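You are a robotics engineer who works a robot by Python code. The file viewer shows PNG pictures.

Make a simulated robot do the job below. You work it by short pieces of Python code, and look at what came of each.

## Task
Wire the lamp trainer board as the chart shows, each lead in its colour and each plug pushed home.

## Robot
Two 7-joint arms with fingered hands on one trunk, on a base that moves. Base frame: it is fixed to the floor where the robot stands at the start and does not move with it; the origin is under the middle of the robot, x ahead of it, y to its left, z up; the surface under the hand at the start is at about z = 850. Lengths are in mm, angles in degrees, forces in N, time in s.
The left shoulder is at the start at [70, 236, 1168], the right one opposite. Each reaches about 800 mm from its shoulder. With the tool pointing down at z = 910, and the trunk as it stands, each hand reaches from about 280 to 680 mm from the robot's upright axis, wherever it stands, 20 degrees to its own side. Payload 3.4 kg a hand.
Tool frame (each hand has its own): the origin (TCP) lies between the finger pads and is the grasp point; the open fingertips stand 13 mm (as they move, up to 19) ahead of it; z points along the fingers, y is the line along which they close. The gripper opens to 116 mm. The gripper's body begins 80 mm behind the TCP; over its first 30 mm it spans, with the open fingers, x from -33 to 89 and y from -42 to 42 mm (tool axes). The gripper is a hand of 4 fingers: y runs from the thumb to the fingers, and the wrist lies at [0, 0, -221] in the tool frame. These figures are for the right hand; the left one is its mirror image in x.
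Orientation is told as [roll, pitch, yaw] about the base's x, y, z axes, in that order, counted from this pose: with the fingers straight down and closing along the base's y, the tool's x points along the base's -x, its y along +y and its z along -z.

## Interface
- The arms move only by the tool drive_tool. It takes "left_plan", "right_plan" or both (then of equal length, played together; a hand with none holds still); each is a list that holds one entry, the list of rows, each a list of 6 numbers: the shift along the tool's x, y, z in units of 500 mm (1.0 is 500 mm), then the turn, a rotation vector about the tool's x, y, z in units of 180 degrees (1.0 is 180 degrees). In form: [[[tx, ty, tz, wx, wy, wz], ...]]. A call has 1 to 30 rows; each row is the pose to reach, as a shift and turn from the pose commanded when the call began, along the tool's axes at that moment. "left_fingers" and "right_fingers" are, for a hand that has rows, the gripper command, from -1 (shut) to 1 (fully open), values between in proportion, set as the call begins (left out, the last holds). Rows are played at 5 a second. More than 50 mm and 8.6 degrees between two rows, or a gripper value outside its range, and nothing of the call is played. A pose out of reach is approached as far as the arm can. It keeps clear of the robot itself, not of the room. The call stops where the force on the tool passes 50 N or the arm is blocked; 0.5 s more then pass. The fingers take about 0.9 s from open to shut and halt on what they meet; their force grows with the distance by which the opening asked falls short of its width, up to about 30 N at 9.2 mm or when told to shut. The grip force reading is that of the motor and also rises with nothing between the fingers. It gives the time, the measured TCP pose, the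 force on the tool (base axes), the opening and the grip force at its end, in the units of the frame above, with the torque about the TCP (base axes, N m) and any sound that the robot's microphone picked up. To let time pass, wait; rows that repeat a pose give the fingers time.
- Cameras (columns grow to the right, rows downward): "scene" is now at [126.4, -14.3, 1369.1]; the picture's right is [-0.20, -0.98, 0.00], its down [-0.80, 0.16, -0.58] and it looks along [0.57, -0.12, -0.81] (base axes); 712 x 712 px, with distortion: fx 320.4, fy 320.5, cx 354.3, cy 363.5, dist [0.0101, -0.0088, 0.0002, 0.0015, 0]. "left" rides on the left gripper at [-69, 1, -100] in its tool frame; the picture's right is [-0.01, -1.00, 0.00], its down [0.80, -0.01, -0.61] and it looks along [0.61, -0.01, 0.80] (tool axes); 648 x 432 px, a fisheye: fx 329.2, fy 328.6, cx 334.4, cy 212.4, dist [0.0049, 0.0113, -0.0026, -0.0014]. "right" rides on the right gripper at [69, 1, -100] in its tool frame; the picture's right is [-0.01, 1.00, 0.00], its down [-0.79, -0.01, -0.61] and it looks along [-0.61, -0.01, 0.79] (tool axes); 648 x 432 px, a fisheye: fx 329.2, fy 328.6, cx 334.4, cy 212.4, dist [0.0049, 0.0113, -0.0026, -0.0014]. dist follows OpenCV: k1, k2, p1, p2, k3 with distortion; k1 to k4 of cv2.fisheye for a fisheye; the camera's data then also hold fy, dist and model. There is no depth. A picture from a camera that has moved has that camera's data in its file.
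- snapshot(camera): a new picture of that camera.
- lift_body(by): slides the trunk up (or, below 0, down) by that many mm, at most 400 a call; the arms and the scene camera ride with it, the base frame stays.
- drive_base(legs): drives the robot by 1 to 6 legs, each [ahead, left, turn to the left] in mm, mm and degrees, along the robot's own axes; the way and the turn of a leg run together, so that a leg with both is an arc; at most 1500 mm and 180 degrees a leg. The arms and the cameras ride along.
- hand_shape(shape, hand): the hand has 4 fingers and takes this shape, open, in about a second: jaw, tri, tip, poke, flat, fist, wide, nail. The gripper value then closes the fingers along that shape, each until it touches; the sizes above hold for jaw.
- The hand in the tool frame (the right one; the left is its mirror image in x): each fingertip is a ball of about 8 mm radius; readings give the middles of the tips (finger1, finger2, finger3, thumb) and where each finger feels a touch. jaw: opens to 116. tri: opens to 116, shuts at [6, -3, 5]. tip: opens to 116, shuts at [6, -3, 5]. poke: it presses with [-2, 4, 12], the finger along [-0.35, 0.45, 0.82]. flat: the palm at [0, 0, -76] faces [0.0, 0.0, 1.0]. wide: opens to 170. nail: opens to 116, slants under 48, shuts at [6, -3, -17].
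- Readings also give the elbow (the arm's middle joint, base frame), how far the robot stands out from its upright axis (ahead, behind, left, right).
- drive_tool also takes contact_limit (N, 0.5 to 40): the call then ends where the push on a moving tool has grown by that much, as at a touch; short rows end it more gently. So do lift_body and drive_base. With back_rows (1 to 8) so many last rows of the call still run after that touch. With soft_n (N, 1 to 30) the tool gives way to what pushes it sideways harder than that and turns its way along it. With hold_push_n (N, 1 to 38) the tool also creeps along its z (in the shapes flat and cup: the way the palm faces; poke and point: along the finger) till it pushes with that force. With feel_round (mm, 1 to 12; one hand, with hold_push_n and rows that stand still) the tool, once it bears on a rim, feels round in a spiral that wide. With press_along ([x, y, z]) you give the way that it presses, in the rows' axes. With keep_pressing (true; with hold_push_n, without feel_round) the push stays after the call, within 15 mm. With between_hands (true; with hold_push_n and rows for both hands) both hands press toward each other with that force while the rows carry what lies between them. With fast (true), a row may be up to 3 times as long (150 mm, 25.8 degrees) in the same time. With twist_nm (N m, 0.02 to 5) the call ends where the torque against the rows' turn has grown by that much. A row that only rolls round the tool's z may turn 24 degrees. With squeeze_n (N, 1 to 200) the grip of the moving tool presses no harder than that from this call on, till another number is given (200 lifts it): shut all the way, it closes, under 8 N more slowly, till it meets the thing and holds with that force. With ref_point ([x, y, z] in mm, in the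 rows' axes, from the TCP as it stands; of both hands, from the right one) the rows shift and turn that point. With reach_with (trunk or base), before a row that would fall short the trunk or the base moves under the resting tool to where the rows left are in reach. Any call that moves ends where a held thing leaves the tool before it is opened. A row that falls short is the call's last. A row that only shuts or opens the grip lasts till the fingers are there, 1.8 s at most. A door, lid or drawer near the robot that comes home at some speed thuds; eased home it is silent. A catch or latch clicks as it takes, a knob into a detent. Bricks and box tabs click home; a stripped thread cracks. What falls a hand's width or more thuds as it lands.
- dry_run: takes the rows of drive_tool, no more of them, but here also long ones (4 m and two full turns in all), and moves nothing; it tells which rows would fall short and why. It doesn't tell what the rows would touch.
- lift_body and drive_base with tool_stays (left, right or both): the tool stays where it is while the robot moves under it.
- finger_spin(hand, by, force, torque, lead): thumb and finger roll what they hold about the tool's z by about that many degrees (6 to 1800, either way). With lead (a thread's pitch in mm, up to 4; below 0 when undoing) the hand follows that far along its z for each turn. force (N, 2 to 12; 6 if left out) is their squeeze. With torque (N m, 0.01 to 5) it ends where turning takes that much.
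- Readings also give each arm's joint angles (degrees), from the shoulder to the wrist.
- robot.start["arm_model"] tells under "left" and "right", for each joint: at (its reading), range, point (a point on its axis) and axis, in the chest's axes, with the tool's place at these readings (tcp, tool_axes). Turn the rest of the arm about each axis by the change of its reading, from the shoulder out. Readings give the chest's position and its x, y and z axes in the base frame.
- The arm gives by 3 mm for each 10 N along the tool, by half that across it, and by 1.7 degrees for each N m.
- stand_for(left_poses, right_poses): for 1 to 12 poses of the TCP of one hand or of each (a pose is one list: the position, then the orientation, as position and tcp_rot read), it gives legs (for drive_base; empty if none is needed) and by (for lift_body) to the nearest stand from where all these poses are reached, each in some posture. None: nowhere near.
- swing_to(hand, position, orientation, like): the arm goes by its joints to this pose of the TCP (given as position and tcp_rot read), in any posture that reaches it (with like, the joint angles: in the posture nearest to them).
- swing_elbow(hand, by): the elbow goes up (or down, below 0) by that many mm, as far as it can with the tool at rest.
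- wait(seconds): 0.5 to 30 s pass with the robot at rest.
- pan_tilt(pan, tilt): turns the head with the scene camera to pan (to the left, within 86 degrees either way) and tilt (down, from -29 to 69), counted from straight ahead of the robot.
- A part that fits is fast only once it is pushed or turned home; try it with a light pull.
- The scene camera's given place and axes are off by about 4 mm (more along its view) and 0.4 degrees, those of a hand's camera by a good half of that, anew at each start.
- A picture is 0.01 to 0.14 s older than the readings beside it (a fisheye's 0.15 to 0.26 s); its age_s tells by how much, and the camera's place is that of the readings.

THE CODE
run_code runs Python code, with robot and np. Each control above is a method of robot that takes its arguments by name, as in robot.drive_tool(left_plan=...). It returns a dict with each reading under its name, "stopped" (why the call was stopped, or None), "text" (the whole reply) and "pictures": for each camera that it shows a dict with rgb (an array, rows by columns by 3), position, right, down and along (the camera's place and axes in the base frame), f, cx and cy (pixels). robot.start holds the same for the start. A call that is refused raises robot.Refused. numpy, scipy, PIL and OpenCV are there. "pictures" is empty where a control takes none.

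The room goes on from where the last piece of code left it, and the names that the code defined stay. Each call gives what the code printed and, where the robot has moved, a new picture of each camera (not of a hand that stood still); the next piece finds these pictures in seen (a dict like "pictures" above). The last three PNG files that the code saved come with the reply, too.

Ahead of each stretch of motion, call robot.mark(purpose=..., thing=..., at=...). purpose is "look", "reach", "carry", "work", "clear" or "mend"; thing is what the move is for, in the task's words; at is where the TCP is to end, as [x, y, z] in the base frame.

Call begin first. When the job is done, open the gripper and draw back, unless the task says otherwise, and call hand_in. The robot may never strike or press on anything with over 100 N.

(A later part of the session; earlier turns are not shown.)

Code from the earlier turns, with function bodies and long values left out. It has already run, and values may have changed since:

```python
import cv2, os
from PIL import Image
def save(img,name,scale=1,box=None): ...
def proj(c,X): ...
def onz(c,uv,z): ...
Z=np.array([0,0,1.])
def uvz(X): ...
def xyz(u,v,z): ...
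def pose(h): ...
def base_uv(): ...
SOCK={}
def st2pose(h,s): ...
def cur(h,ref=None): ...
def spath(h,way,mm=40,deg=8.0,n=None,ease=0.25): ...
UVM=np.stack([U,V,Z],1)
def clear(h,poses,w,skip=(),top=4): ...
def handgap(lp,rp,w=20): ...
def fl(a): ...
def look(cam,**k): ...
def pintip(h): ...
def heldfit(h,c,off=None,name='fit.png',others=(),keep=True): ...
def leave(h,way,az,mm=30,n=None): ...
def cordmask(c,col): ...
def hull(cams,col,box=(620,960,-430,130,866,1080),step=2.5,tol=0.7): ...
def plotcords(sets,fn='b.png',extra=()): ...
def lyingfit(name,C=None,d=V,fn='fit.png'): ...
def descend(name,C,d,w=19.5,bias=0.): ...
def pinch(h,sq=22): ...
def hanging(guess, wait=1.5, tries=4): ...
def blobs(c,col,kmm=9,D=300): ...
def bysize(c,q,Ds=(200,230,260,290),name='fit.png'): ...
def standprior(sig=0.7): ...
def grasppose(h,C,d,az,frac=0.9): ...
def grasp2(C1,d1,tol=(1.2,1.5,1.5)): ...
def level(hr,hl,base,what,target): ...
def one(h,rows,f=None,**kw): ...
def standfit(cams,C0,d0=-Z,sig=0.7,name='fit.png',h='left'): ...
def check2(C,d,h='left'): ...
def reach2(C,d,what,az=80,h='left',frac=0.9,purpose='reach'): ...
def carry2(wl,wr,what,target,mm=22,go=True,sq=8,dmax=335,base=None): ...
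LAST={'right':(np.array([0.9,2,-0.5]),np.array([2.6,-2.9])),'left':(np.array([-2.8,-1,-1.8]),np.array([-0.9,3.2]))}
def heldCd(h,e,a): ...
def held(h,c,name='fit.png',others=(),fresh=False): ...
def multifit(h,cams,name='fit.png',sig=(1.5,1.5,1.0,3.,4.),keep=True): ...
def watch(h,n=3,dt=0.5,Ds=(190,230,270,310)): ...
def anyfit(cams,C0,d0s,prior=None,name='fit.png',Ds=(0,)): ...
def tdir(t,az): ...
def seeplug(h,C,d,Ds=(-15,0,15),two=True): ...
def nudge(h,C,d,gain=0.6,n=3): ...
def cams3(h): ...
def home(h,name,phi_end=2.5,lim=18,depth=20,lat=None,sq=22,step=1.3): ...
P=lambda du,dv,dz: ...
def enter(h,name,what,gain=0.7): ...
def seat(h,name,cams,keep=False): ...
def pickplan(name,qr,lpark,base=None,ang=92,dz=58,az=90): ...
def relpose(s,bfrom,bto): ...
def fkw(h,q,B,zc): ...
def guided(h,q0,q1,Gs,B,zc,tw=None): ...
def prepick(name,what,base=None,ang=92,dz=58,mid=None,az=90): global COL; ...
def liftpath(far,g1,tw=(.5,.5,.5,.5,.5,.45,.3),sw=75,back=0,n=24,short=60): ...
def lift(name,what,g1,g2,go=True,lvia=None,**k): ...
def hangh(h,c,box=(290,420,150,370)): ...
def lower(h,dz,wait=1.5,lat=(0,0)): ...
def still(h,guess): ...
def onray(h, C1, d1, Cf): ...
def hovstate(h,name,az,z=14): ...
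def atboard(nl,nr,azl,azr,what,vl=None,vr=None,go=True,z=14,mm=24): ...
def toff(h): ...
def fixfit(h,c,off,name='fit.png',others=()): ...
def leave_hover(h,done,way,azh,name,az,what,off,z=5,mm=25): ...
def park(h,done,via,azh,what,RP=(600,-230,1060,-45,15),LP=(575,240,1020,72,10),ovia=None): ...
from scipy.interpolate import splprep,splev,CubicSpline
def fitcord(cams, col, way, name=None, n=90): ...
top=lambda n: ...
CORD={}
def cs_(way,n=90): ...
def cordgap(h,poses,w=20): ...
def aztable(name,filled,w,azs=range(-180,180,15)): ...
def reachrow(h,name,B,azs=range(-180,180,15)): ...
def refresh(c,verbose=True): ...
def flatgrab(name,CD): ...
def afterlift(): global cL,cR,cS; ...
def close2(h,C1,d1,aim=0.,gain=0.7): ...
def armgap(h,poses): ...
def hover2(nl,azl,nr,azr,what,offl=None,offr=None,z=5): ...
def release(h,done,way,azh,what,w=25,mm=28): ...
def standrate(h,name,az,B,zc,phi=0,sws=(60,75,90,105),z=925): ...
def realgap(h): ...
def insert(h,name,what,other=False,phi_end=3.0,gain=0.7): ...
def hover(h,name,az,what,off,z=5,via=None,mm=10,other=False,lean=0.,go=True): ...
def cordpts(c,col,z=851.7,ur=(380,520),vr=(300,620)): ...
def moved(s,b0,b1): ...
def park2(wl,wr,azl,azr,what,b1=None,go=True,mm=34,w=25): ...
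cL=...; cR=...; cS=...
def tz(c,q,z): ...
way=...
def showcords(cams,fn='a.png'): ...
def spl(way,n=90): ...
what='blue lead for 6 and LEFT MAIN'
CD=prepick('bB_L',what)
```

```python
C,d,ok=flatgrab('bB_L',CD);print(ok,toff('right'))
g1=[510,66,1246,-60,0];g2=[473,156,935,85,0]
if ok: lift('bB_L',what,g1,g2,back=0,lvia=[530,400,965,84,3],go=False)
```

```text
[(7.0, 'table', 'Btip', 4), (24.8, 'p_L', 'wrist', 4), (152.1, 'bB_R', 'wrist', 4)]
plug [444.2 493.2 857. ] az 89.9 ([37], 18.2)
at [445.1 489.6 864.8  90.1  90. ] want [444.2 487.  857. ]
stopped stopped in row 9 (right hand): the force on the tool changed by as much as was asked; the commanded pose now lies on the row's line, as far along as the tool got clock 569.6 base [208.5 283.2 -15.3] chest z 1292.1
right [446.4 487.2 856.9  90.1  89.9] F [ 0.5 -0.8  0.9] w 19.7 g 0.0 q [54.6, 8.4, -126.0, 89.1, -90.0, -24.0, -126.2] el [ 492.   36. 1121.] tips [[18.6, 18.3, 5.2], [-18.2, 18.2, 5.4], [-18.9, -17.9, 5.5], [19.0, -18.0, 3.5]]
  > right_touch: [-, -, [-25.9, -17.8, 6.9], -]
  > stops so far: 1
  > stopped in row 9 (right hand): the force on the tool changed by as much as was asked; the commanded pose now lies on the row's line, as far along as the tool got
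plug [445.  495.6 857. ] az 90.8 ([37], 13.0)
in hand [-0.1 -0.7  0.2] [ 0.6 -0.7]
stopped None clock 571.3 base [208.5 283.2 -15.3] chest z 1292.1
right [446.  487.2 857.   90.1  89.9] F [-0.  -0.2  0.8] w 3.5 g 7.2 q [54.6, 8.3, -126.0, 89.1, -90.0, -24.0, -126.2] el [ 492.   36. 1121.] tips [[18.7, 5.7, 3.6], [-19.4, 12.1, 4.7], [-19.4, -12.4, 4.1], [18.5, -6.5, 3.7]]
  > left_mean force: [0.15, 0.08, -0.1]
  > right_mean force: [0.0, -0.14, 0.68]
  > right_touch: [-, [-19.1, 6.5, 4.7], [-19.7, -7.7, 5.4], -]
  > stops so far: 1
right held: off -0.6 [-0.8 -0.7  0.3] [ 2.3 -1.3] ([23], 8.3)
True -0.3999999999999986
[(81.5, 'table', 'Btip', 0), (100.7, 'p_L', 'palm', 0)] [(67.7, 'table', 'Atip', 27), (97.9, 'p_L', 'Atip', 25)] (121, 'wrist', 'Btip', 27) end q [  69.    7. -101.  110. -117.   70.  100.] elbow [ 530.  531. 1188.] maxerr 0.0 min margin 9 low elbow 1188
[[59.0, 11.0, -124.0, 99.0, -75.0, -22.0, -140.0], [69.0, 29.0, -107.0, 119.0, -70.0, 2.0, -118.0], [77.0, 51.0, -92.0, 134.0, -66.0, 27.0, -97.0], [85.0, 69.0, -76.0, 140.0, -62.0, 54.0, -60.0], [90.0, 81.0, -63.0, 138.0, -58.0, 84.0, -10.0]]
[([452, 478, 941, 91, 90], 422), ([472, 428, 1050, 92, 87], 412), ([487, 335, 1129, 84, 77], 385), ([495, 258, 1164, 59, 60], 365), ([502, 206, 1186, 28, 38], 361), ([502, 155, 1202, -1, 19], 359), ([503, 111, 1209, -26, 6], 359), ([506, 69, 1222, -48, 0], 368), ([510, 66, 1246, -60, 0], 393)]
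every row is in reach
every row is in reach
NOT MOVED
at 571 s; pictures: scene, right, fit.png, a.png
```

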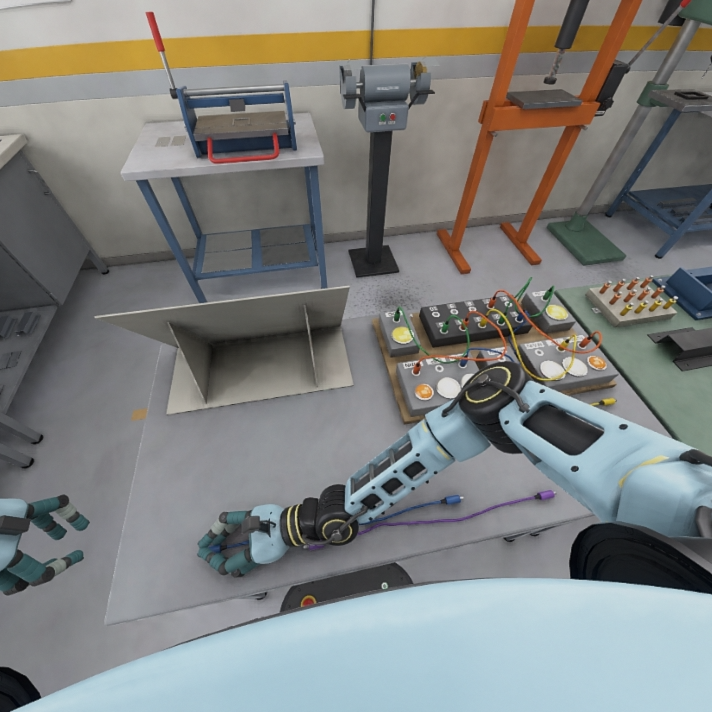

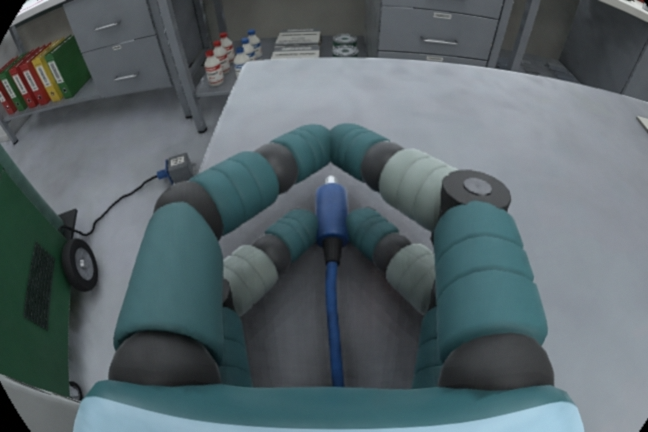

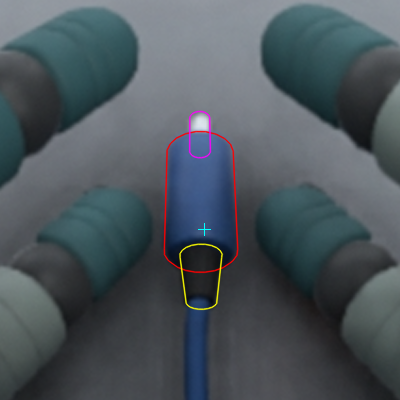

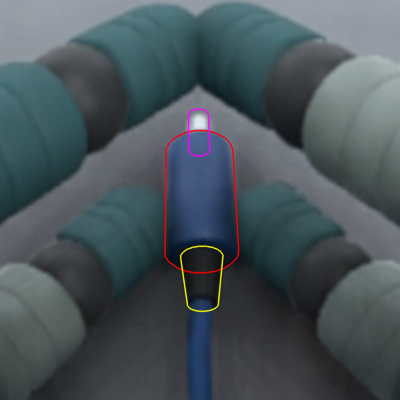

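```python
VIEW2=look('scene')
if lift('bB_L',what,g1,g2,back=0,lvia=[530,400,965,84,3]):
    LAST['right']=(LAST['right'][0],np.array([9.,0]));o=afterlift();print(toff('right'))
```

```text
scene reg ['9', '10', 'RDIP', 'LMAIN'] [ 0.4  0.3 -0.1] [0.04, -0.02, 0.02] res 0.1
[(81.5, 'table', 'Btip', 0), (100.7, 'p_L', 'palm', 0)] [(67.7, 'table', 'Atip', 27), (97.9, 'p_L', 'Atip', 25)] (121, 'wrist', 'Btip', 27) end q [  69.    7. -101.  110. -117.   70.  100.] elbow [ 530.  531. 1188.] maxerr 0.0 min margin 9 low elbow 1188
[[59.0, 11.0, -124.0, 99.0, -75.0, -22.0, -140.0], [69.0, 29.0, -107.0, 119.0, -70.0, 2.0, -118.0], [77.0, 51.0, -92.0, 134.0, -66.0, 27.0, -97.0], [85.0, 69.0, -76.0, 140.0, -62.0, 54.0, -60.0], [90.0, 81.0, -63.0, 138.0, -58.0, 84.0, -10.0]]
[([452, 478, 941, 91, 90], 422), ([472, 428, 1050, 92, 87], 412), ([487, 335, 1129, 84, 77], 385), ([495, 258, 1164, 59, 60], 365), ([502, 206, 1186, 28, 38], 361), ([502, 155, 1202, -1, 19], 359), ([503, 111, 1209, -26, 6], 359), ([506, 69, 1222, -48, 0], 368), ([510, 66, 1246, -60, 0], 393)]
every row is in reach
every row is in reach
stopped None clock 578.3 base [208.5 283.2 -15.3] chest z 1291.7
left [471.9 157.7 934.4  84.8   0.1] F [ 0.1 -0.4  0.3] w 24.7 g 0.0 q [69.4, 7.0, -101.3, 109.7, -117.0, 70.0, 100.8] el [ 535.  531. 1192.] tips [[-19.6, 20.1, 4.7], [19.3, 21.2, 5.3], [19.2, -20.7, 5.1], [-19.1, -19.9, 5.1]]
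right [ 510.2   64.4 1244.1  -60.2   -0.1] F [-0.1  0.3  0.2] w 4.2 g 7.9 q [122.4, 77.3, -90.1, 125.3, -50.8, 104.2, 27.6] el [ 356. -213. 1340.] tips [[18.7, 5.7, 3.6], [-19.3, 12.5, 3.5], [-19.4, -12.4, 4.1], [19.6, -7.3, 3.4]]
  > right_touch: [-, [-18.8, 7.3, 4.4], [-18.4, -7.6, 4.7], -]
  > stops so far: 1
right held: off 0.6 [-0.  -0.6 -0.6] [ 9.6 -1.5] ([31], 15.2)
[451.4  81.4 891.9] [ -0.3  15.6 -98.8] ([42], 13.0)
tip [451.3  84.9 869.6]
[449.7  62.7 890. ] [ -0.9  12.9 -99.2] ([42], 11.6)
tip [449.5  65.6 867.7]
0.3999999999999986
at 580 s; pictures: scene, right, left, b.png, fit.png
```

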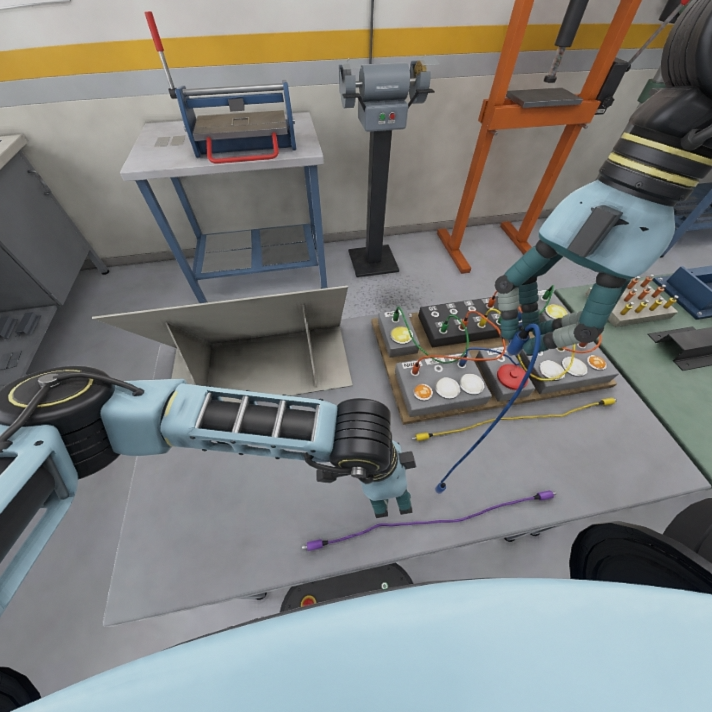

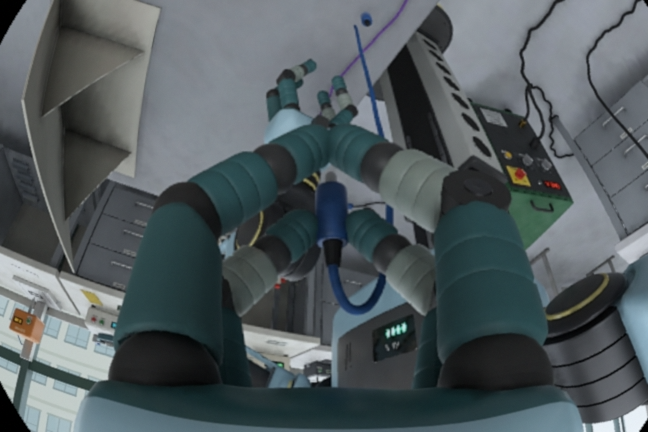

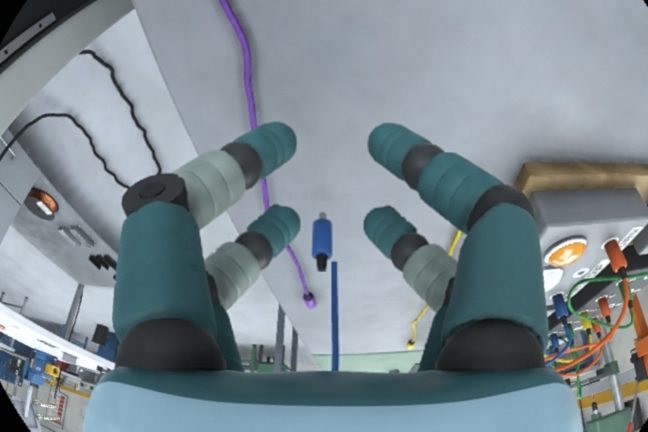

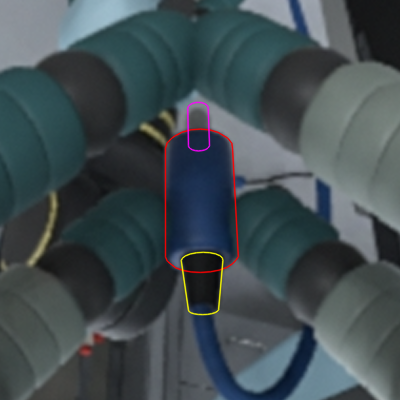

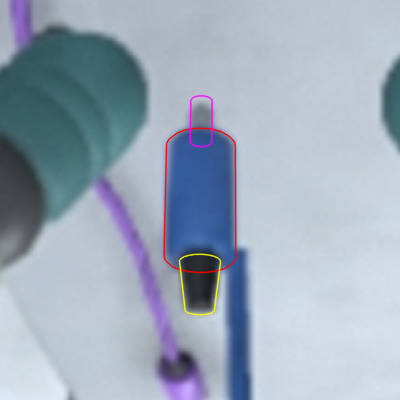

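```python
robot.mark(purpose='carry',thing=what,at=fl(pose('right')[0]-Z*20))
lower('right',20)
cL,cS,q,mv=still('left',xyz(458,66,872));print(mv)
C,d=bysize(cL,q,name=None);Cf,df=standfit([cL,cS],C,d)
```

```text
[ 510.    64.8 1224.4  -60.2   -0.1] [None, array([-18.9,   7.2,   3.6]), array([-19.7,  -7. ,   5.3]), None]
583.4 [[328.6, 219.5], [328.7, 219.6]]
0.14142135623728136
[461.1  72.  870.1] [  0.5   7.5 -99.7] ([43], 10.6)
plug [461.3  73.9 871.7] lean [0.1 2.4] tip z 849.2 ([41, 27], 16.2)
at 583 s; pictures: scene, right, fit.png
```

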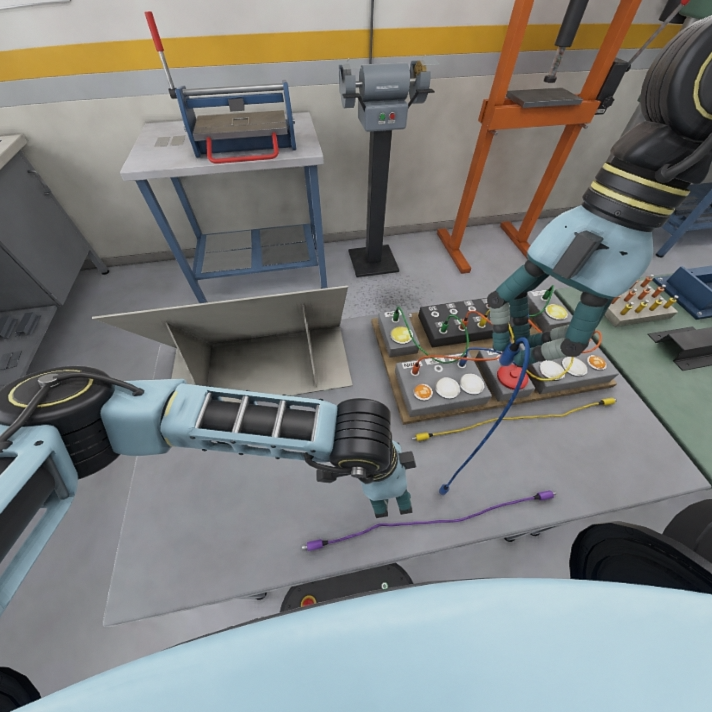

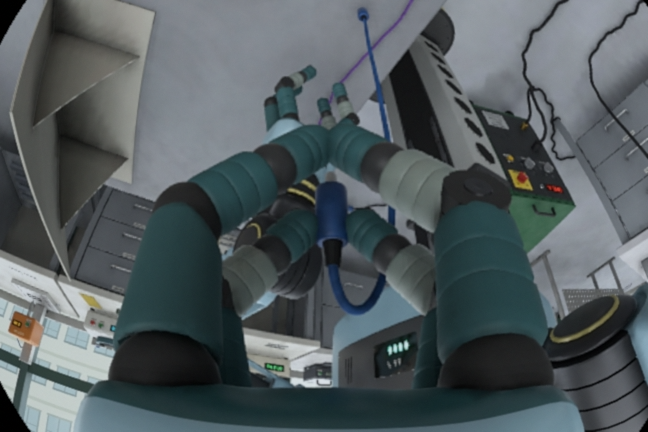

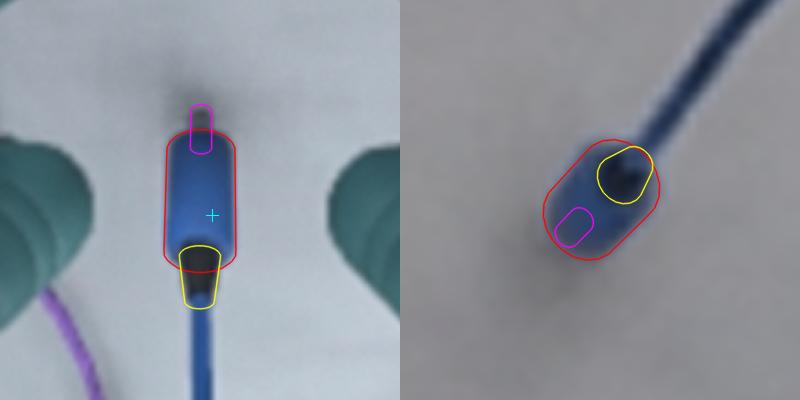

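```python
C1,d1=reach2(Cf,df,what,az=85,frac=0.8)
C1,d1=check2(C1,d1)
```

```text
7 [(12.9, 'table', 'Atip', 6), (71.5, 'yB_L', 'Afin', 5), (98.5, 'plate', 'Afin', 6)]
stopped None clock 585.2 base [208.5 283.2 -15.3] chest z 1291.6
left [463.4  70.  879.9  85.    1.9] F [ 0.   0.  -0.5] w 24.7 g 0.0 q [61.4, -12.6, -104.4, 83.5, -118.5, 67.1, 97.0] el [ 501.  441. 1162.] tips [[-19.6, 20.1, 4.7], [19.3, 21.2, 5.3], [19.2, -20.7, 5.1], [-19.1, -19.9, 5.1]]
  > right_touch: [-, [-19.1, 6.3, 3.5], [-19.0, -6.1, 4.2], -]
  > stops so far: 1
plug [462.8  74.8 873.1] lean [-0.2  1.2] tip z 850.6 ([43], 9.6)
in hand [ 1.9  0.2 -0.1] [-0.7  0. ] | by table height [0.9 0.2 0.7] | by size [ 2.   0.2 -0.2] | by first view [0.7 1.6 1.3]
plug [462.8  74.7 873.1] lean [-0.2  1.2] tip z 850.6 ([43], 12.1)
in hand [ 1.8  0.2 -0.1] [-0.7  0. ] | by table height [0.9 0.2 0.7] | by size [ 1.9  0.2 -0.2] | by first view [ 1.9  0.2 -0.1]
at 585 s; pictures: scene, left, fit.png
```

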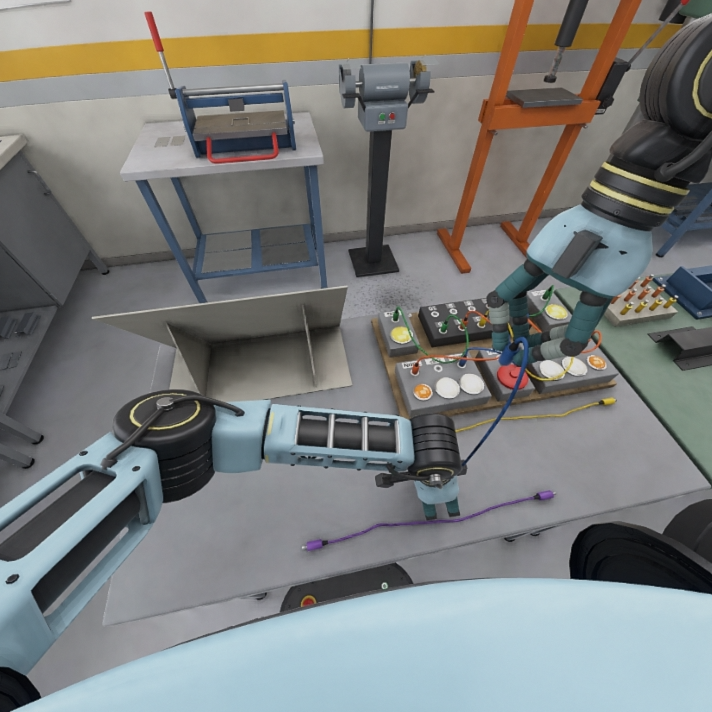

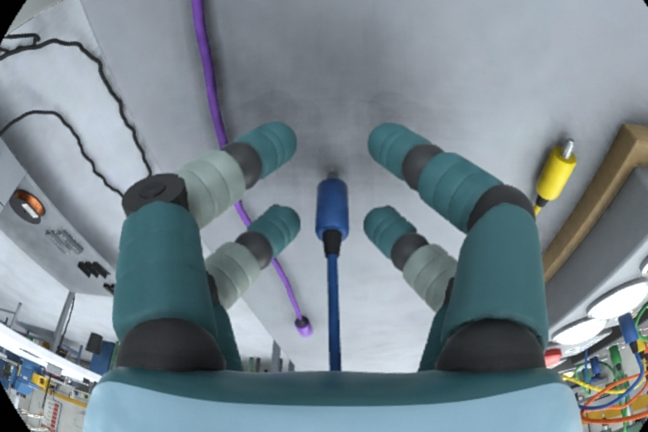

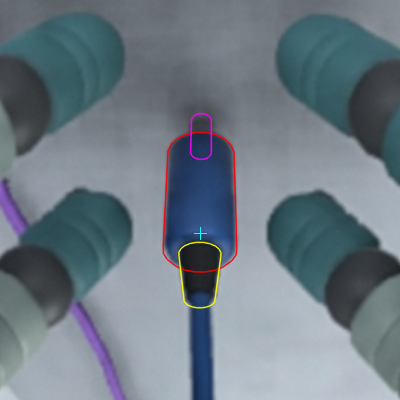

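```python
cL=close2('left',C1,d1,aim=0.,gain=0.7);print(toff('left'),toff('right'))
```

```text
stopped None clock 586.6 base [208.5 283.2 -15.3] chest z 1291.6
left [464.2  71.9 879.8  85.    1.8] F [0.1 0.7 0.9] w 0.0 g 5.8 q [61.5, -12.3, -104.5, 83.8, -118.6, 67.0, 97.0] el [ 504.  441. 1159.] tips [[-19.9, 8.7, 5.3], [19.4, 12.7, 5.0], [19.0, -12.8, 4.0], [-19.3, -3.9, 5.2]]
  > left_mean force: [0.03, -0.01, 0.1]
  > left_touch: [-, [19.1, 7.1, 4.4], [17.6, -6.9, 4.1], -]
  > right_mean force: [-0.19, -0.06, -0.28]
  > right_touch: [-, [-19.0, 7.2, 4.3], [-18.8, -6.9, 5.7], -]
  > stops so far: 1
left held: off 1.0 [ 0.7 -0.  -0. ] [3.  0.4] ([32], 10.0)
0.6499999999999986 0.10000000000000142
at 587 s; pictures: scene, left, a.png
```

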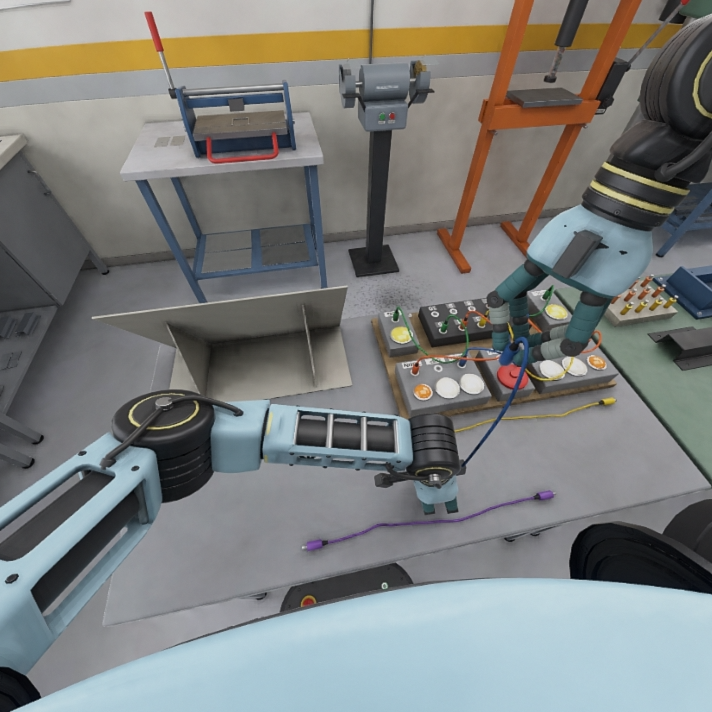

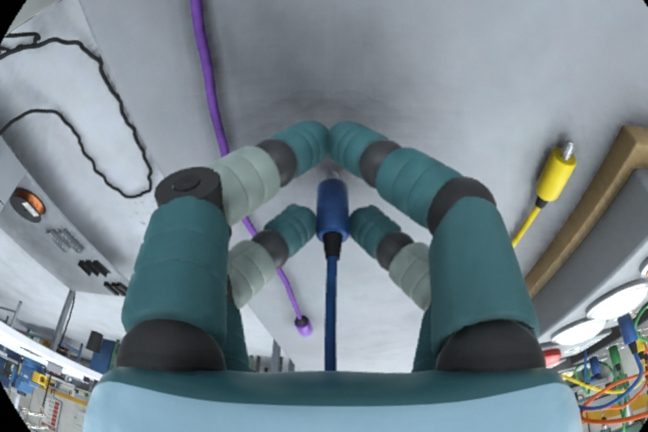

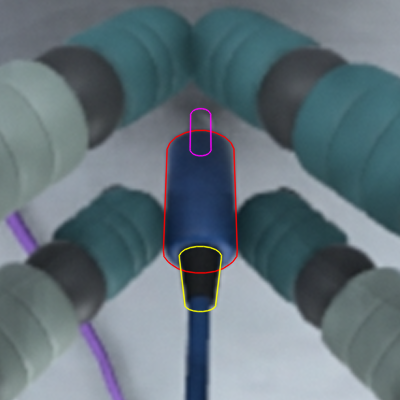

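```python
zc=1292
for B in [(320,-85,0),(310,-85,8),(305,-80,14)]:
    print(B)
    for az in (-30,-45,-60): print('  R6',az,standrate('right','6',az,B,zc,phi=-8,sws=(60,90)),standrate('right','6',az,B,zc,phi=3,sws=(75,),z=918))
    for az in (30,45,60,90): print('  LLM',az,standrate('left','LMAIN',az,B,zc,phi=0,sws=(60,90)))
for azl in (30,45,60,90):
  l=st2pose('left',[*SOCK['LMAIN'][:2],920,azl,2]);print('L',azl,cordgap('left',[l],14),clear('left',[l],22,top=4))
  print('   ',[(azr,handgap([l],[st2pose('right',[*SOCK['6'][:2],925,azr,-8])])) for azr in(-30,-45,-60)])
for azr in (-30,-45,-60,-75): r=st2pose('right',[*SOCK['6'][:2],920,azr,0]);print('R',azr,cordgap('right',[r],14),clear('right',[r],22,top=4))
```

```text
(320, -85, 0)
  R6 -30 far [(75, 28, 39, 449)]
  R6 -45 far [(75, 30, 47, 459)]
  R6 -60 [(60, 26, 41, 503), (90, 36, 41, 503)] [(75, 33, 55, 466)]
  LLM 30 [(60, 9, 51, 158), (90, 9, 51, 164)]
  LLM 45 [(60, 14, 61, 136), (90, 14, 61, 143)]
  LLM 60 [(60, 19, 69, 122), (90, 18, 69, 129)]
  LLM 90 [(60, 24, 82, 111), (90, 23, 82, 117)]
(310, -85, 8)
  R6 -30 [(60, 18, 25, 466), (90, 23, 25, 469)] [(75, 28, 54, 449)]
  R6 -45 [(60, 20, 42, 491), (90, 30, 42, 492)] [(75, 30, 59, 459)]
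  R6 -60 [(60, 24, 54, 503), (90, 37, 54, 503)] [(75, 33, 65, 466)]
  LLM 30 far
  LLM 45 [(60, -2, 39, 199), (90, -2, 39, 200)]
  LLM 60 [(60, 5, 52, 174), (90, 4, 52, 176)]
  LLM 90 [(60, 12, 69, 155), (90, 11, 69, 155)]
(305, -80, 14)
  R6 -30 [(60, 16, 42, 474), (90, 26, 42, 476)] [(75, 27, 63, 449)]
  R6 -45 [(60, 19, 52, 492), (90, 31, 52, 492)] [(75, 29, 67, 459)]
  R6 -60 [(60, 23, 62, 503), (90, 38, 62, 503)] [(75, 32, 72, 466)]
  LLM 30 far
  LLM 45 far
  LLM 60 [(60, -10, 32, 224), (90, -11, 32, 224)]
  LLM 90 [(60, 1, 56, 190), (90, 0, 56, 188)]
L 30 {'y3': (-2, 'Afin'), 'b1': (18, 'Atip'), 'g2': (-3, 'cam'), 'o4': (36, 'Aprox'), 'o7': (-4, 'cam'), 'g5': (85, 'Aprox')} [(2.5, 'hlL', 'Atip', 0), (18.1, 'horn', 'Afin', 0), (18.3, 'lamp-242', 'Btip', 0), (22.1, 'plugLDIP', 'Bfin', 0)]
    [(-30, (76, 'Afin', 'Bfin', 0)), (-45, (67, 'Afin', 'Bfin', 0)), (-60, (56, 'Afin', 'Bfin', 0))]
L 45 {'y3': (-5, 'Afin'), 'b1': (15, 'Atip'), 'g2': (25, 'cam'), 'o4': (24, 'cam'), 'o7': (10, 'palm'), 'g5': (69, 'cam')} [(3.9, 'hlL', 'Atip', 0), (14.0, 'horn', 'Atip', 0), (14.2, 'lamp-242', 'Btip', 0), (28.3, 'plug1', 'Afin', 0)]
    [(-30, (79, 'Afin', 'Bfin', 0)), (-45, (72, 'Afin', 'Bfin', 0)), (-60, (62, 'Afin', 'Bfin', 0))]
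L 60 {'y3': (-4, 'Afin'), 'b1': (11, 'Atip'), 'g2': (34, 'palm'), 'o4': (0, 'cam'), 'o7': (-2, 'Aprox'), 'g5': (47, 'cam')} [(3.2, 'hlL', 'Atip', 0), (10.9, 'lamp-242', 'Btip', 0), (12.3, 'horn', 'Atip', 0), (30.7, 'hornb', 'Afin', 0)]
    [(-30, (87, 'Afin', 'Btip', 0)), (-45, (81, 'Afin', 'Bfin', 0)), (-60, (73, 'Afin', 'Bfin', 0))]
L 90 {'y3': (4, 'Afin'), 'b1': (12, 'Atip'), 'g2': (50, 'Afin'), 'o4': (-6, 'cam'), 'o7': (1, 'Aprox'), 'g5': (34, 'cam')} [(2.9, 'hlL', 'Atip', 0), (8.2, 'lamp-242', 'Btip', 0), (16.3, 'horn', 'Atip', 0), (24.3, 'hornb', 'Afin', 0)]
    [(-30, (102, 'Bfin', 'Bfin', 0)), (-45, (94, 'Bfin', 'Bfin', 0)), (-60, (83, 'Bfin', 'Bfin', 0))]
R -30 {'y3': (99, 'Bfin'), 'b1': (44, 'Bfin'), 'g2': (25, 'Btip'), 'o4': (138, 'Bfin'), 'o7': (24, 'Bfin'), 'g5': (176, 'Bfin')} [(3.3, 'fuse', 'Atip', 0), (18.0, 'plug7', 'Bfin', 0), (24.2, 'fogL', 'Afin', 0), (32.7, 'plugLFOG', 'Afin', 0)]
R -45 {'y3': (104, 'Btip'), 'b1': (38, 'Bfin'), 'g2': (21, 'Btip'), 'o4': (146, 'Bfin'), 'o7': (31, 'Bfin'), 'g5': (187, 'Bfin')} [(4.5, 'fuse', 'Atip', 0), (20.5, 'fogL', 'Afin', 0), (24.0, 'plug7', 'Btip', 0), (25.7, 'plugLFOG', 'Afin', 0)]
R -60 {'y3': (108, 'Btip'), 'b1': (30, 'Bfin'), 'g2': (16, 'Afin'), 'o4': (150, 'Btip'), 'o7': (37, 'Bfin'), 'g5': (195, 'Btip')} [(2.0, 'fuse', 'Atip', 0), (19.3, 'fogL', 'Afin', 0), (25.2, 'plug1', 'Bfin', 0), (28.8, 'plug7', 'Btip', 0)]
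R -75 {'y3': (104, 'Btip'), 'b1': (23, 'Bfin'), 'g2': (11, 'Bfin'), 'o4': (147, 'Bfin'), 'o7': (41, 'Btip'), 'g5': (189, 'Bfin')} [(1.5, 'fuse', 'Atip', 0), (17.3, 'plug1', 'Bfin', 0), (20.3, 'fogL', 'Atip', 0), (33.8, 'plug7', 'Btip', 0)]
at 587 s; pictures: none, as the robot has not moved
```

```python
wl=[[474,95,935,84,2],[500,160,1035,76,2],[530,205,1110,66,2]]
wr=[[515,55,1233,-60,-2],[548,20,1190,-59,-5],[585,-5,1125,-58,-8]]
carry2(wl,wr,what,'6',go=False)
b0=np.array(base_uv());b1=np.array([324,-95,-14.])
for h,s in(('left',wl[-1]),('right',wr[-1])):
    ps=[st2pose(h,moved(s,b0,b0+(b1-b0)*t)) for t in np.linspace(0,1,20)];print(h,moved(s,b0,b1),clear(h,ps,14,top=2))
```

```text
15 [341, 326, 309, 292, 275, 257, 240, 226, 215, 207, 203, 204, 211, 217, 217] (68, 'wrist', 'Btip', 3) [(42.9, 'table', 'Atip', 0), (87.0, 'yB_L', 'Afin', 0)] [(180.6, 'plugRMAIN', 'Atip', 12), (193.9, 'lamp-52', 'Atip', 13)]
end q [ 83.  15. -78. 110. -88.  90.  70.] elbow [ 546.  567. 1265.] maxerr 0.0 min margin 12 low elbow 1165
end q [ 106.   79. -102.  108.  -63.   94.   -2.] elbow [ 362. -215. 1308.] maxerr 0.0 min margin 11 low elbow 1308
every row is in reach
NOT MOVED
left [ 647.2 -165.9 1110.    67.3    2. ] [(138.4, 'chart', 'cam', 8), (157.3, 'plugRMAIN', 'Atip', 15)]
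right [ 706.9 -374.6 1125.   -56.7   -8. ] [(157.2, 'plugLDIP', 'Atip', 14), (157.4, 'plugLTURN', 'Atip', 16)]
at 587 s; pictures: scene
```

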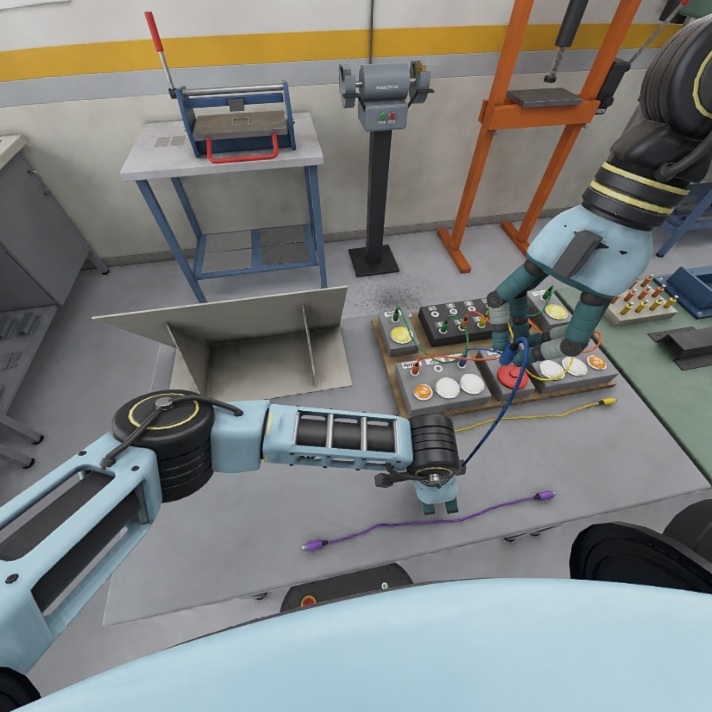

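```python
if carry2(wl,wr,what,'6',base=(324,-95,-14)):
    cR=look('right');cL=look('left');cS=look('scene');held('right',cR,name='a.png');held('left',cL,name='b.png');print(toff('left'),toff('right'))
```

```text
15 [341, 326, 309, 292, 275, 257, 240, 226, 215, 207, 203, 204, 211, 217, 217] (68, 'wrist', 'Btip', 3) [(42.9, 'table', 'Atip', 0), (87.0, 'yB_L', 'Afin', 0)] [(180.6, 'plugRMAIN', 'Atip', 12), (193.9, 'lamp-52', 'Atip', 13)]
end q [ 83.  15. -78. 110. -88.  90.  70.] elbow [ 546.  567. 1265.] maxerr 0.0 min margin 12 low elbow 1165
end q [ 106.   79. -102.  108.  -63.   94.   -2.] elbow [ 362. -215. 1308.] maxerr 0.0 min margin 11 low elbow 1308
every row is in reach
stopped None clock 599.0 base [325.3 -85.7 -13.6] chest z 1290.7
left [ 649.3 -155.  1108.6   67.6    1.9] F [ 0.5  0.5 -0.2] w 0.0 g 7.6 q [83.2, 14.9, -78.2, 110.0, -88.4, 89.4, 69.6] el [ 653.  208. 1268.] tips [[-19.3, 7.9, 4.1], [17.9, 12.4, 4.5], [19.0, -12.8, 4.0], [-19.5, -4.0, 3.5]]
right [ 712.2 -365.9 1121.6  -55.9   -8.1] F [0.  0.  0.3] w 4.2 g 8.6 q [103.3, 79.6, -98.8, 107.2, -63.5, 94.8, -2.5] el [ 493. -580. 1302.] tips [[18.7, 5.7, 3.6], [-19.3, 12.5, 3.5], [-19.4, -12.4, 4.1], [19.6, -7.3, 3.4]]
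  > left_touch: [-, [16.8, 7.2, 3.8], [18.1, -7.1, 4.9], -]
  > right_touch: [-, [-19.1, 6.7, 4.2], [-19.3, -6.5, 4.8], -]
  > stops so far: 1
right reg ['6', 'LMAIN'] [-3.8  0.8  0.9] [0.07, 0.03, 0.05] res 0.2
left reg ['LMAIN'] [-1.3  0.6 -0.2] [0.03, 0.02, -0.01] res 0.1
scene reg ['6', '10', 'HORN', 'LMAIN'] [ 0.1  0.2 -0. ] [0.01, 0.0, 0.03] res 0.1
right held: off -0.3 [-0.4 -0.7 -0.3] [ 9.1 -1.1] ([31], 6.8)
left held: off 2.3 [ 1.5  0.1 -0.2] [ 4.  -0.1] ([32], 16.6)
1.5499999999999972 -0.20000000000000284
at 599 s; pictures: scene, right, left, a.png, b.png
```

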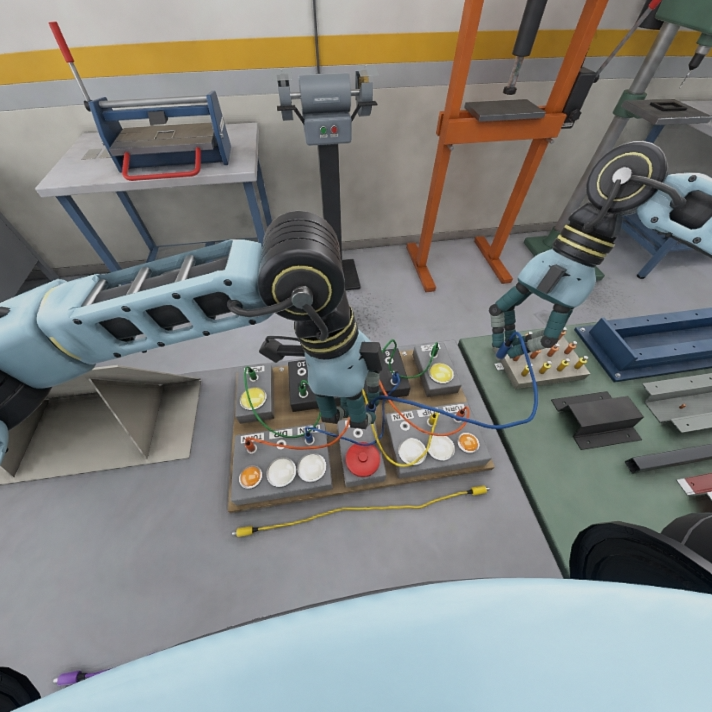

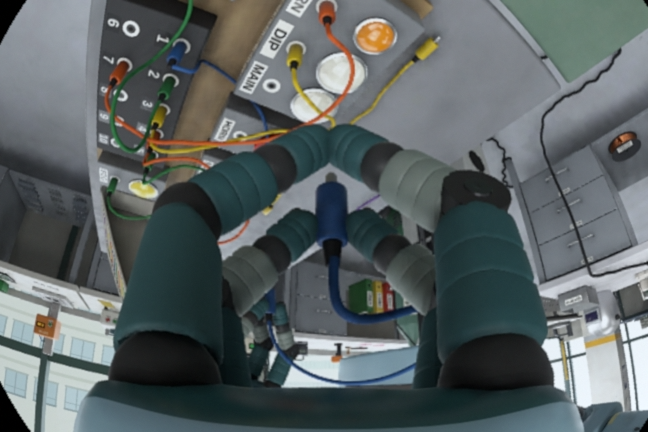

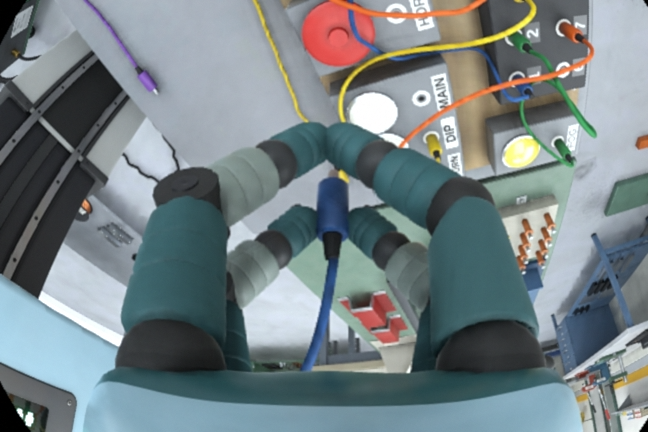

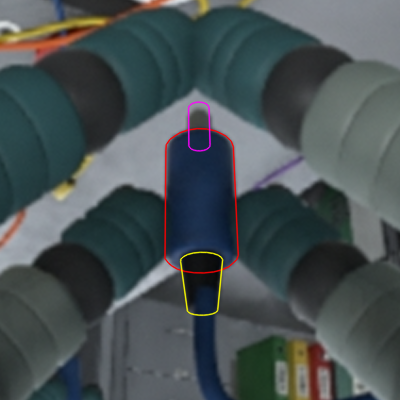

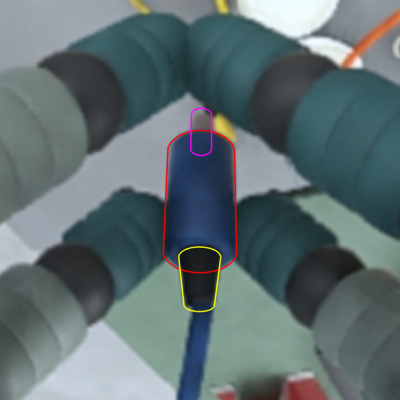

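```python
VIEW3=(cS,cR,cL);showcords([cL,cR])
```

```text
at 599 s; pictures: a.png
```

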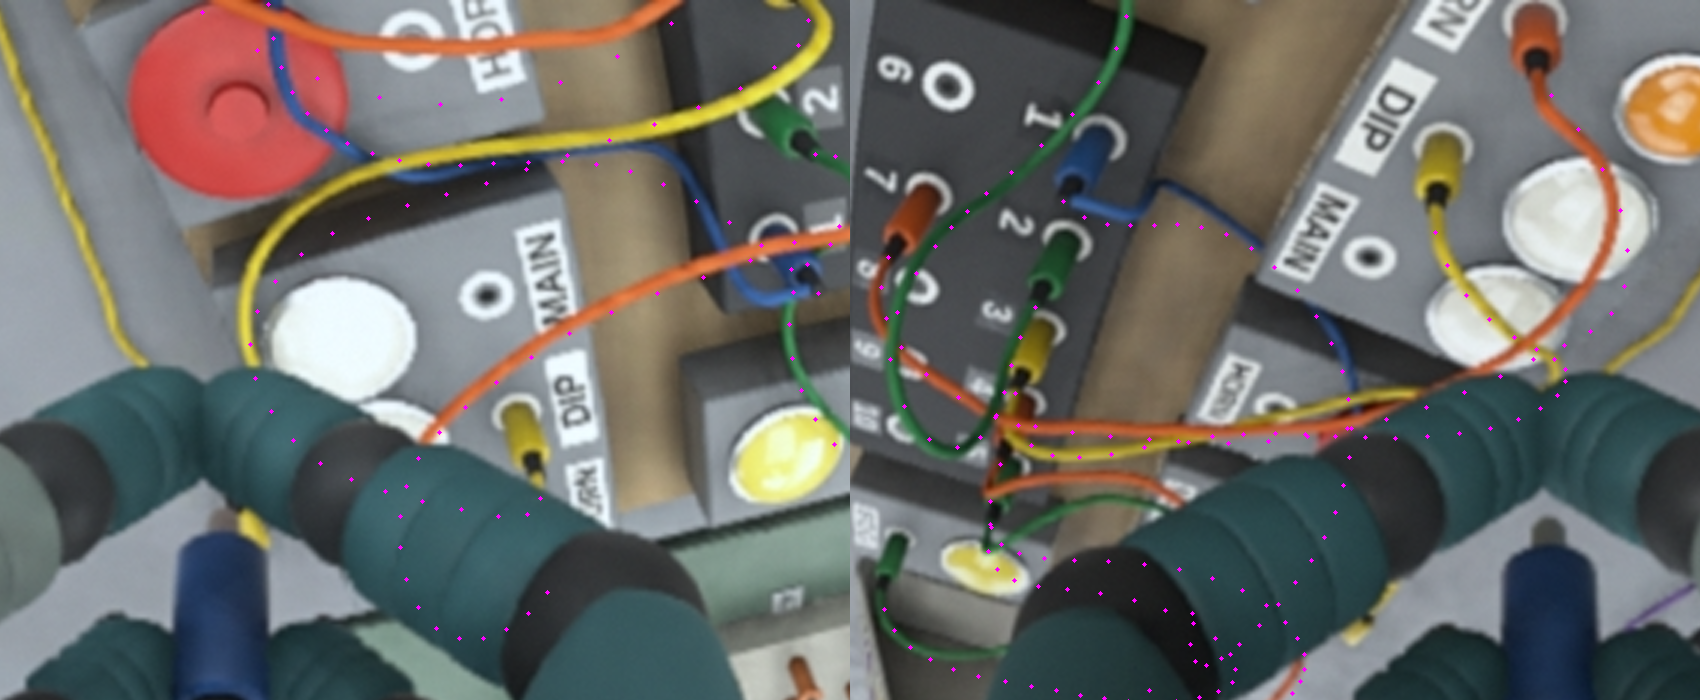

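```python
azl,azr=40,-55
hl=hovstate('left','LMAIN',azl,14);hr=hovstate('right','6',azr,14);print(hl,hr)
vl=[[690,-215,1090,52,0],[714,-250,1020,41,-2],np.r_[hl[:3]+[7,-8,24],hl[3:]]]
vr=[[805,-340,1100,-56,-8],[872,-266,1035,-55,-8],hr+[3,-4,35,0,0]]
atboard('LMAIN','6',azl,azr,what,vl,vr,go=False,mm=20)
lp=spath('left',[cur('left',70)]+vl+[hl],mm=10);rp=spath('right',[cur('right',-50)]+vr+[hr],mm=10);print(cordgap('left',lp,14),cordgap('right',rp,14),armgap('left',lp))
print([cordgap('left',[p],14)['o7'] for p in lp[-10:]])
```

```text
[ 706.8 -244.   943.9   40.    -2.5] [ 871.8 -248.6  943.5  -55.    -7.6]
[ 706.8 -244.   943.9   40.    -2.5] [ 871.8 -248.6  943.5  -55.    -7.6]
18 [213, 201, 190, 180, 173, 167, 162, 157, 156, 156, 158, 159, 160, 161, 161, 163, 165, 165] (57, 'Afin', 'Bfin', 14) [(23.5, 'hlL', 'Atip', 16), (29.3, 'plugLDIP', 'Btip', 14)] [(19.9, 'fuse', 'Atip', 15), (31.2, 'plug7', 'Btip', 15)]
end q [ 69. -12. -89.  57. -93.  78.  15.] elbow [ 634.   79. 1199.] maxerr 0.0 min margin 9 low elbow 1199
end q [  80.   30. -102.   51.  -63.   77.  -18.] elbow [ 656. -421. 1240.] maxerr 0.0 min margin 21 low elbow 1240
every row is in reach
NOT MOVED
{'y3': (8, 'Afin'), 'b1': (36, 'Atip'), 'g2': (21, 'cam'), 'o4': (27, 'Aprox'), 'o7': (-8, 'Bfin'), 'g5': (81, 'Afin')} {'y3': (106, 'Btip'), 'b1': (37, 'Btip'), 'g2': (13, 'Btip'), 'o4': (148, 'Btip'), 'o7': (34, 'Btip'), 'g5': (189, 'Btip')} 132
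[(27, 'Atip'), (17, 'Atip'), (8, 'Atip'), (0, 'Atip'), (-5, 'Afin'), (-8, 'Afin'), (-4, 'Afin'), (-8, 'Bfin'), (-3, 'Bfin'), (1, 'Bfin')]
at 599 s; pictures: scene
```

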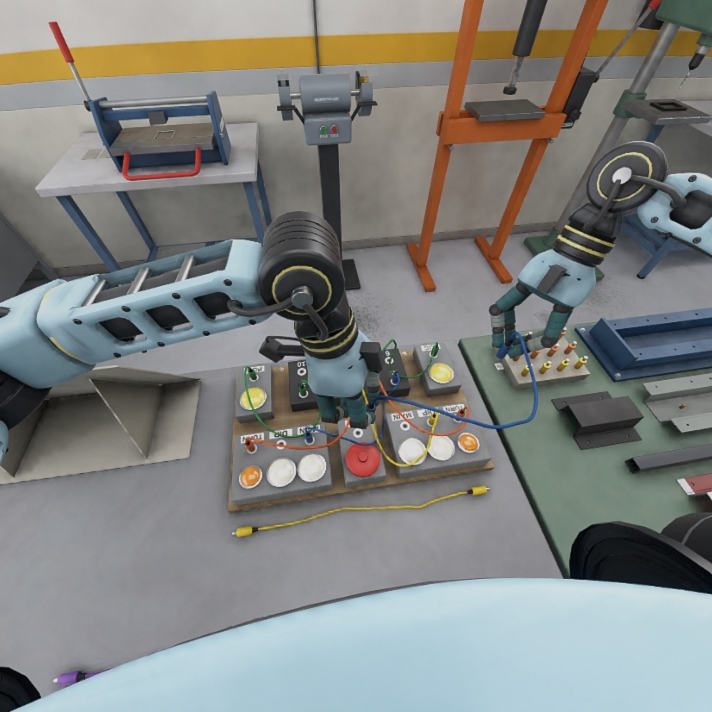

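```python
out=atboard('LMAIN','6',azl,azr,what,vl,vr,mm=20)
if out: cL,cR,cS=out;save(cS['rgb'],'s.png',5,(290,290,520,490));print(toff('left'),toff('right'))
```

```text
[ 706.8 -244.   943.9   40.    -2.5] [ 871.8 -248.6  943.5  -55.    -7.6]
18 [213, 201, 190, 180, 173, 167, 162, 157, 156, 156, 158, 159, 160, 161, 161, 163, 165, 165] (57, 'Afin', 'Bfin', 14) [(23.5, 'hlL', 'Atip', 16), (29.3, 'plugLDIP', 'Btip', 14)] [(19.9, 'fuse', 'Atip', 15), (31.2, 'plug7', 'Btip', 15)]
end q [ 69. -12. -89.  57. -93.  78.  15.] elbow [ 634.   79. 1199.] maxerr 0.0 min margin 9 low elbow 1199
end q [  80.   30. -102.   51.  -63.   77.  -18.] elbow [ 656. -421. 1240.] maxerr 0.0 min margin 21 low elbow 1240
every row is in reach
stopped None clock 603.6 base [325.3 -85.7 -13.6] chest z 1285.1
left [ 708.5 -241.4  946.2   39.6   -2.6] F [0.4 0.  0.1] w 0.0 g 8.1 q [70.4, -11.3, -89.5, 58.8, -91.8, 78.7, 15.7] el [ 638.   81. 1197.] tips [[-19.3, 7.9, 4.1], [17.9, 12.4, 4.5], [19.0, -12.8, 4.0], [-19.5, -4.0, 3.5]]
right [ 871.  -248.6  943.7  -55.    -7.6] F [ 0.5 -0.9 -0.2] w 4.2 g 8.2 q [81.4, 32.0, -102.9, 54.1, -62.9, 76.8, -16.6] el [ 651. -427. 1243.] tips [[18.7, 5.7, 3.6], [-19.3, 12.5, 3.5], [-19.4, -12.4, 4.1], [19.6, -7.3, 3.4]]
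  > left_touch: [-, [16.2, 6.6, 3.9], [17.6, -6.8, 4.0], -]
  > right_touch: [-, [-19.2, 5.8, 4.5], [-18.6, -6.2, 4.1], -]
  > stops so far: 1
left reg ['HORN'] [-0.6 -0.6  0.1] [0.0, 0.0, 0.01] res 0.1
right no sockets seen
scene reg ['8', '9', 'HORN'] [ 0.   0.1 -0. ] [0.01, 0.0, 0.0] res 0.0
left multi [-0.   0.   1.1] [ 7.4 -0.2] ([32, 0], 15.4)
tip - socket [ 0.3  2.2 13.8] lean [3.8 3.2]
right multi [-1.1 -0.8  0.3] [10.3 -0.9] ([30, 0], 10.9)
tip - socket [-0.  -0.1 15.5] lean [ 2.3 -1.7]
2.1000000000000014 0.10000000000000142
at 604 s; pictures: scene, right, left, a.png, b.png, s.png
```

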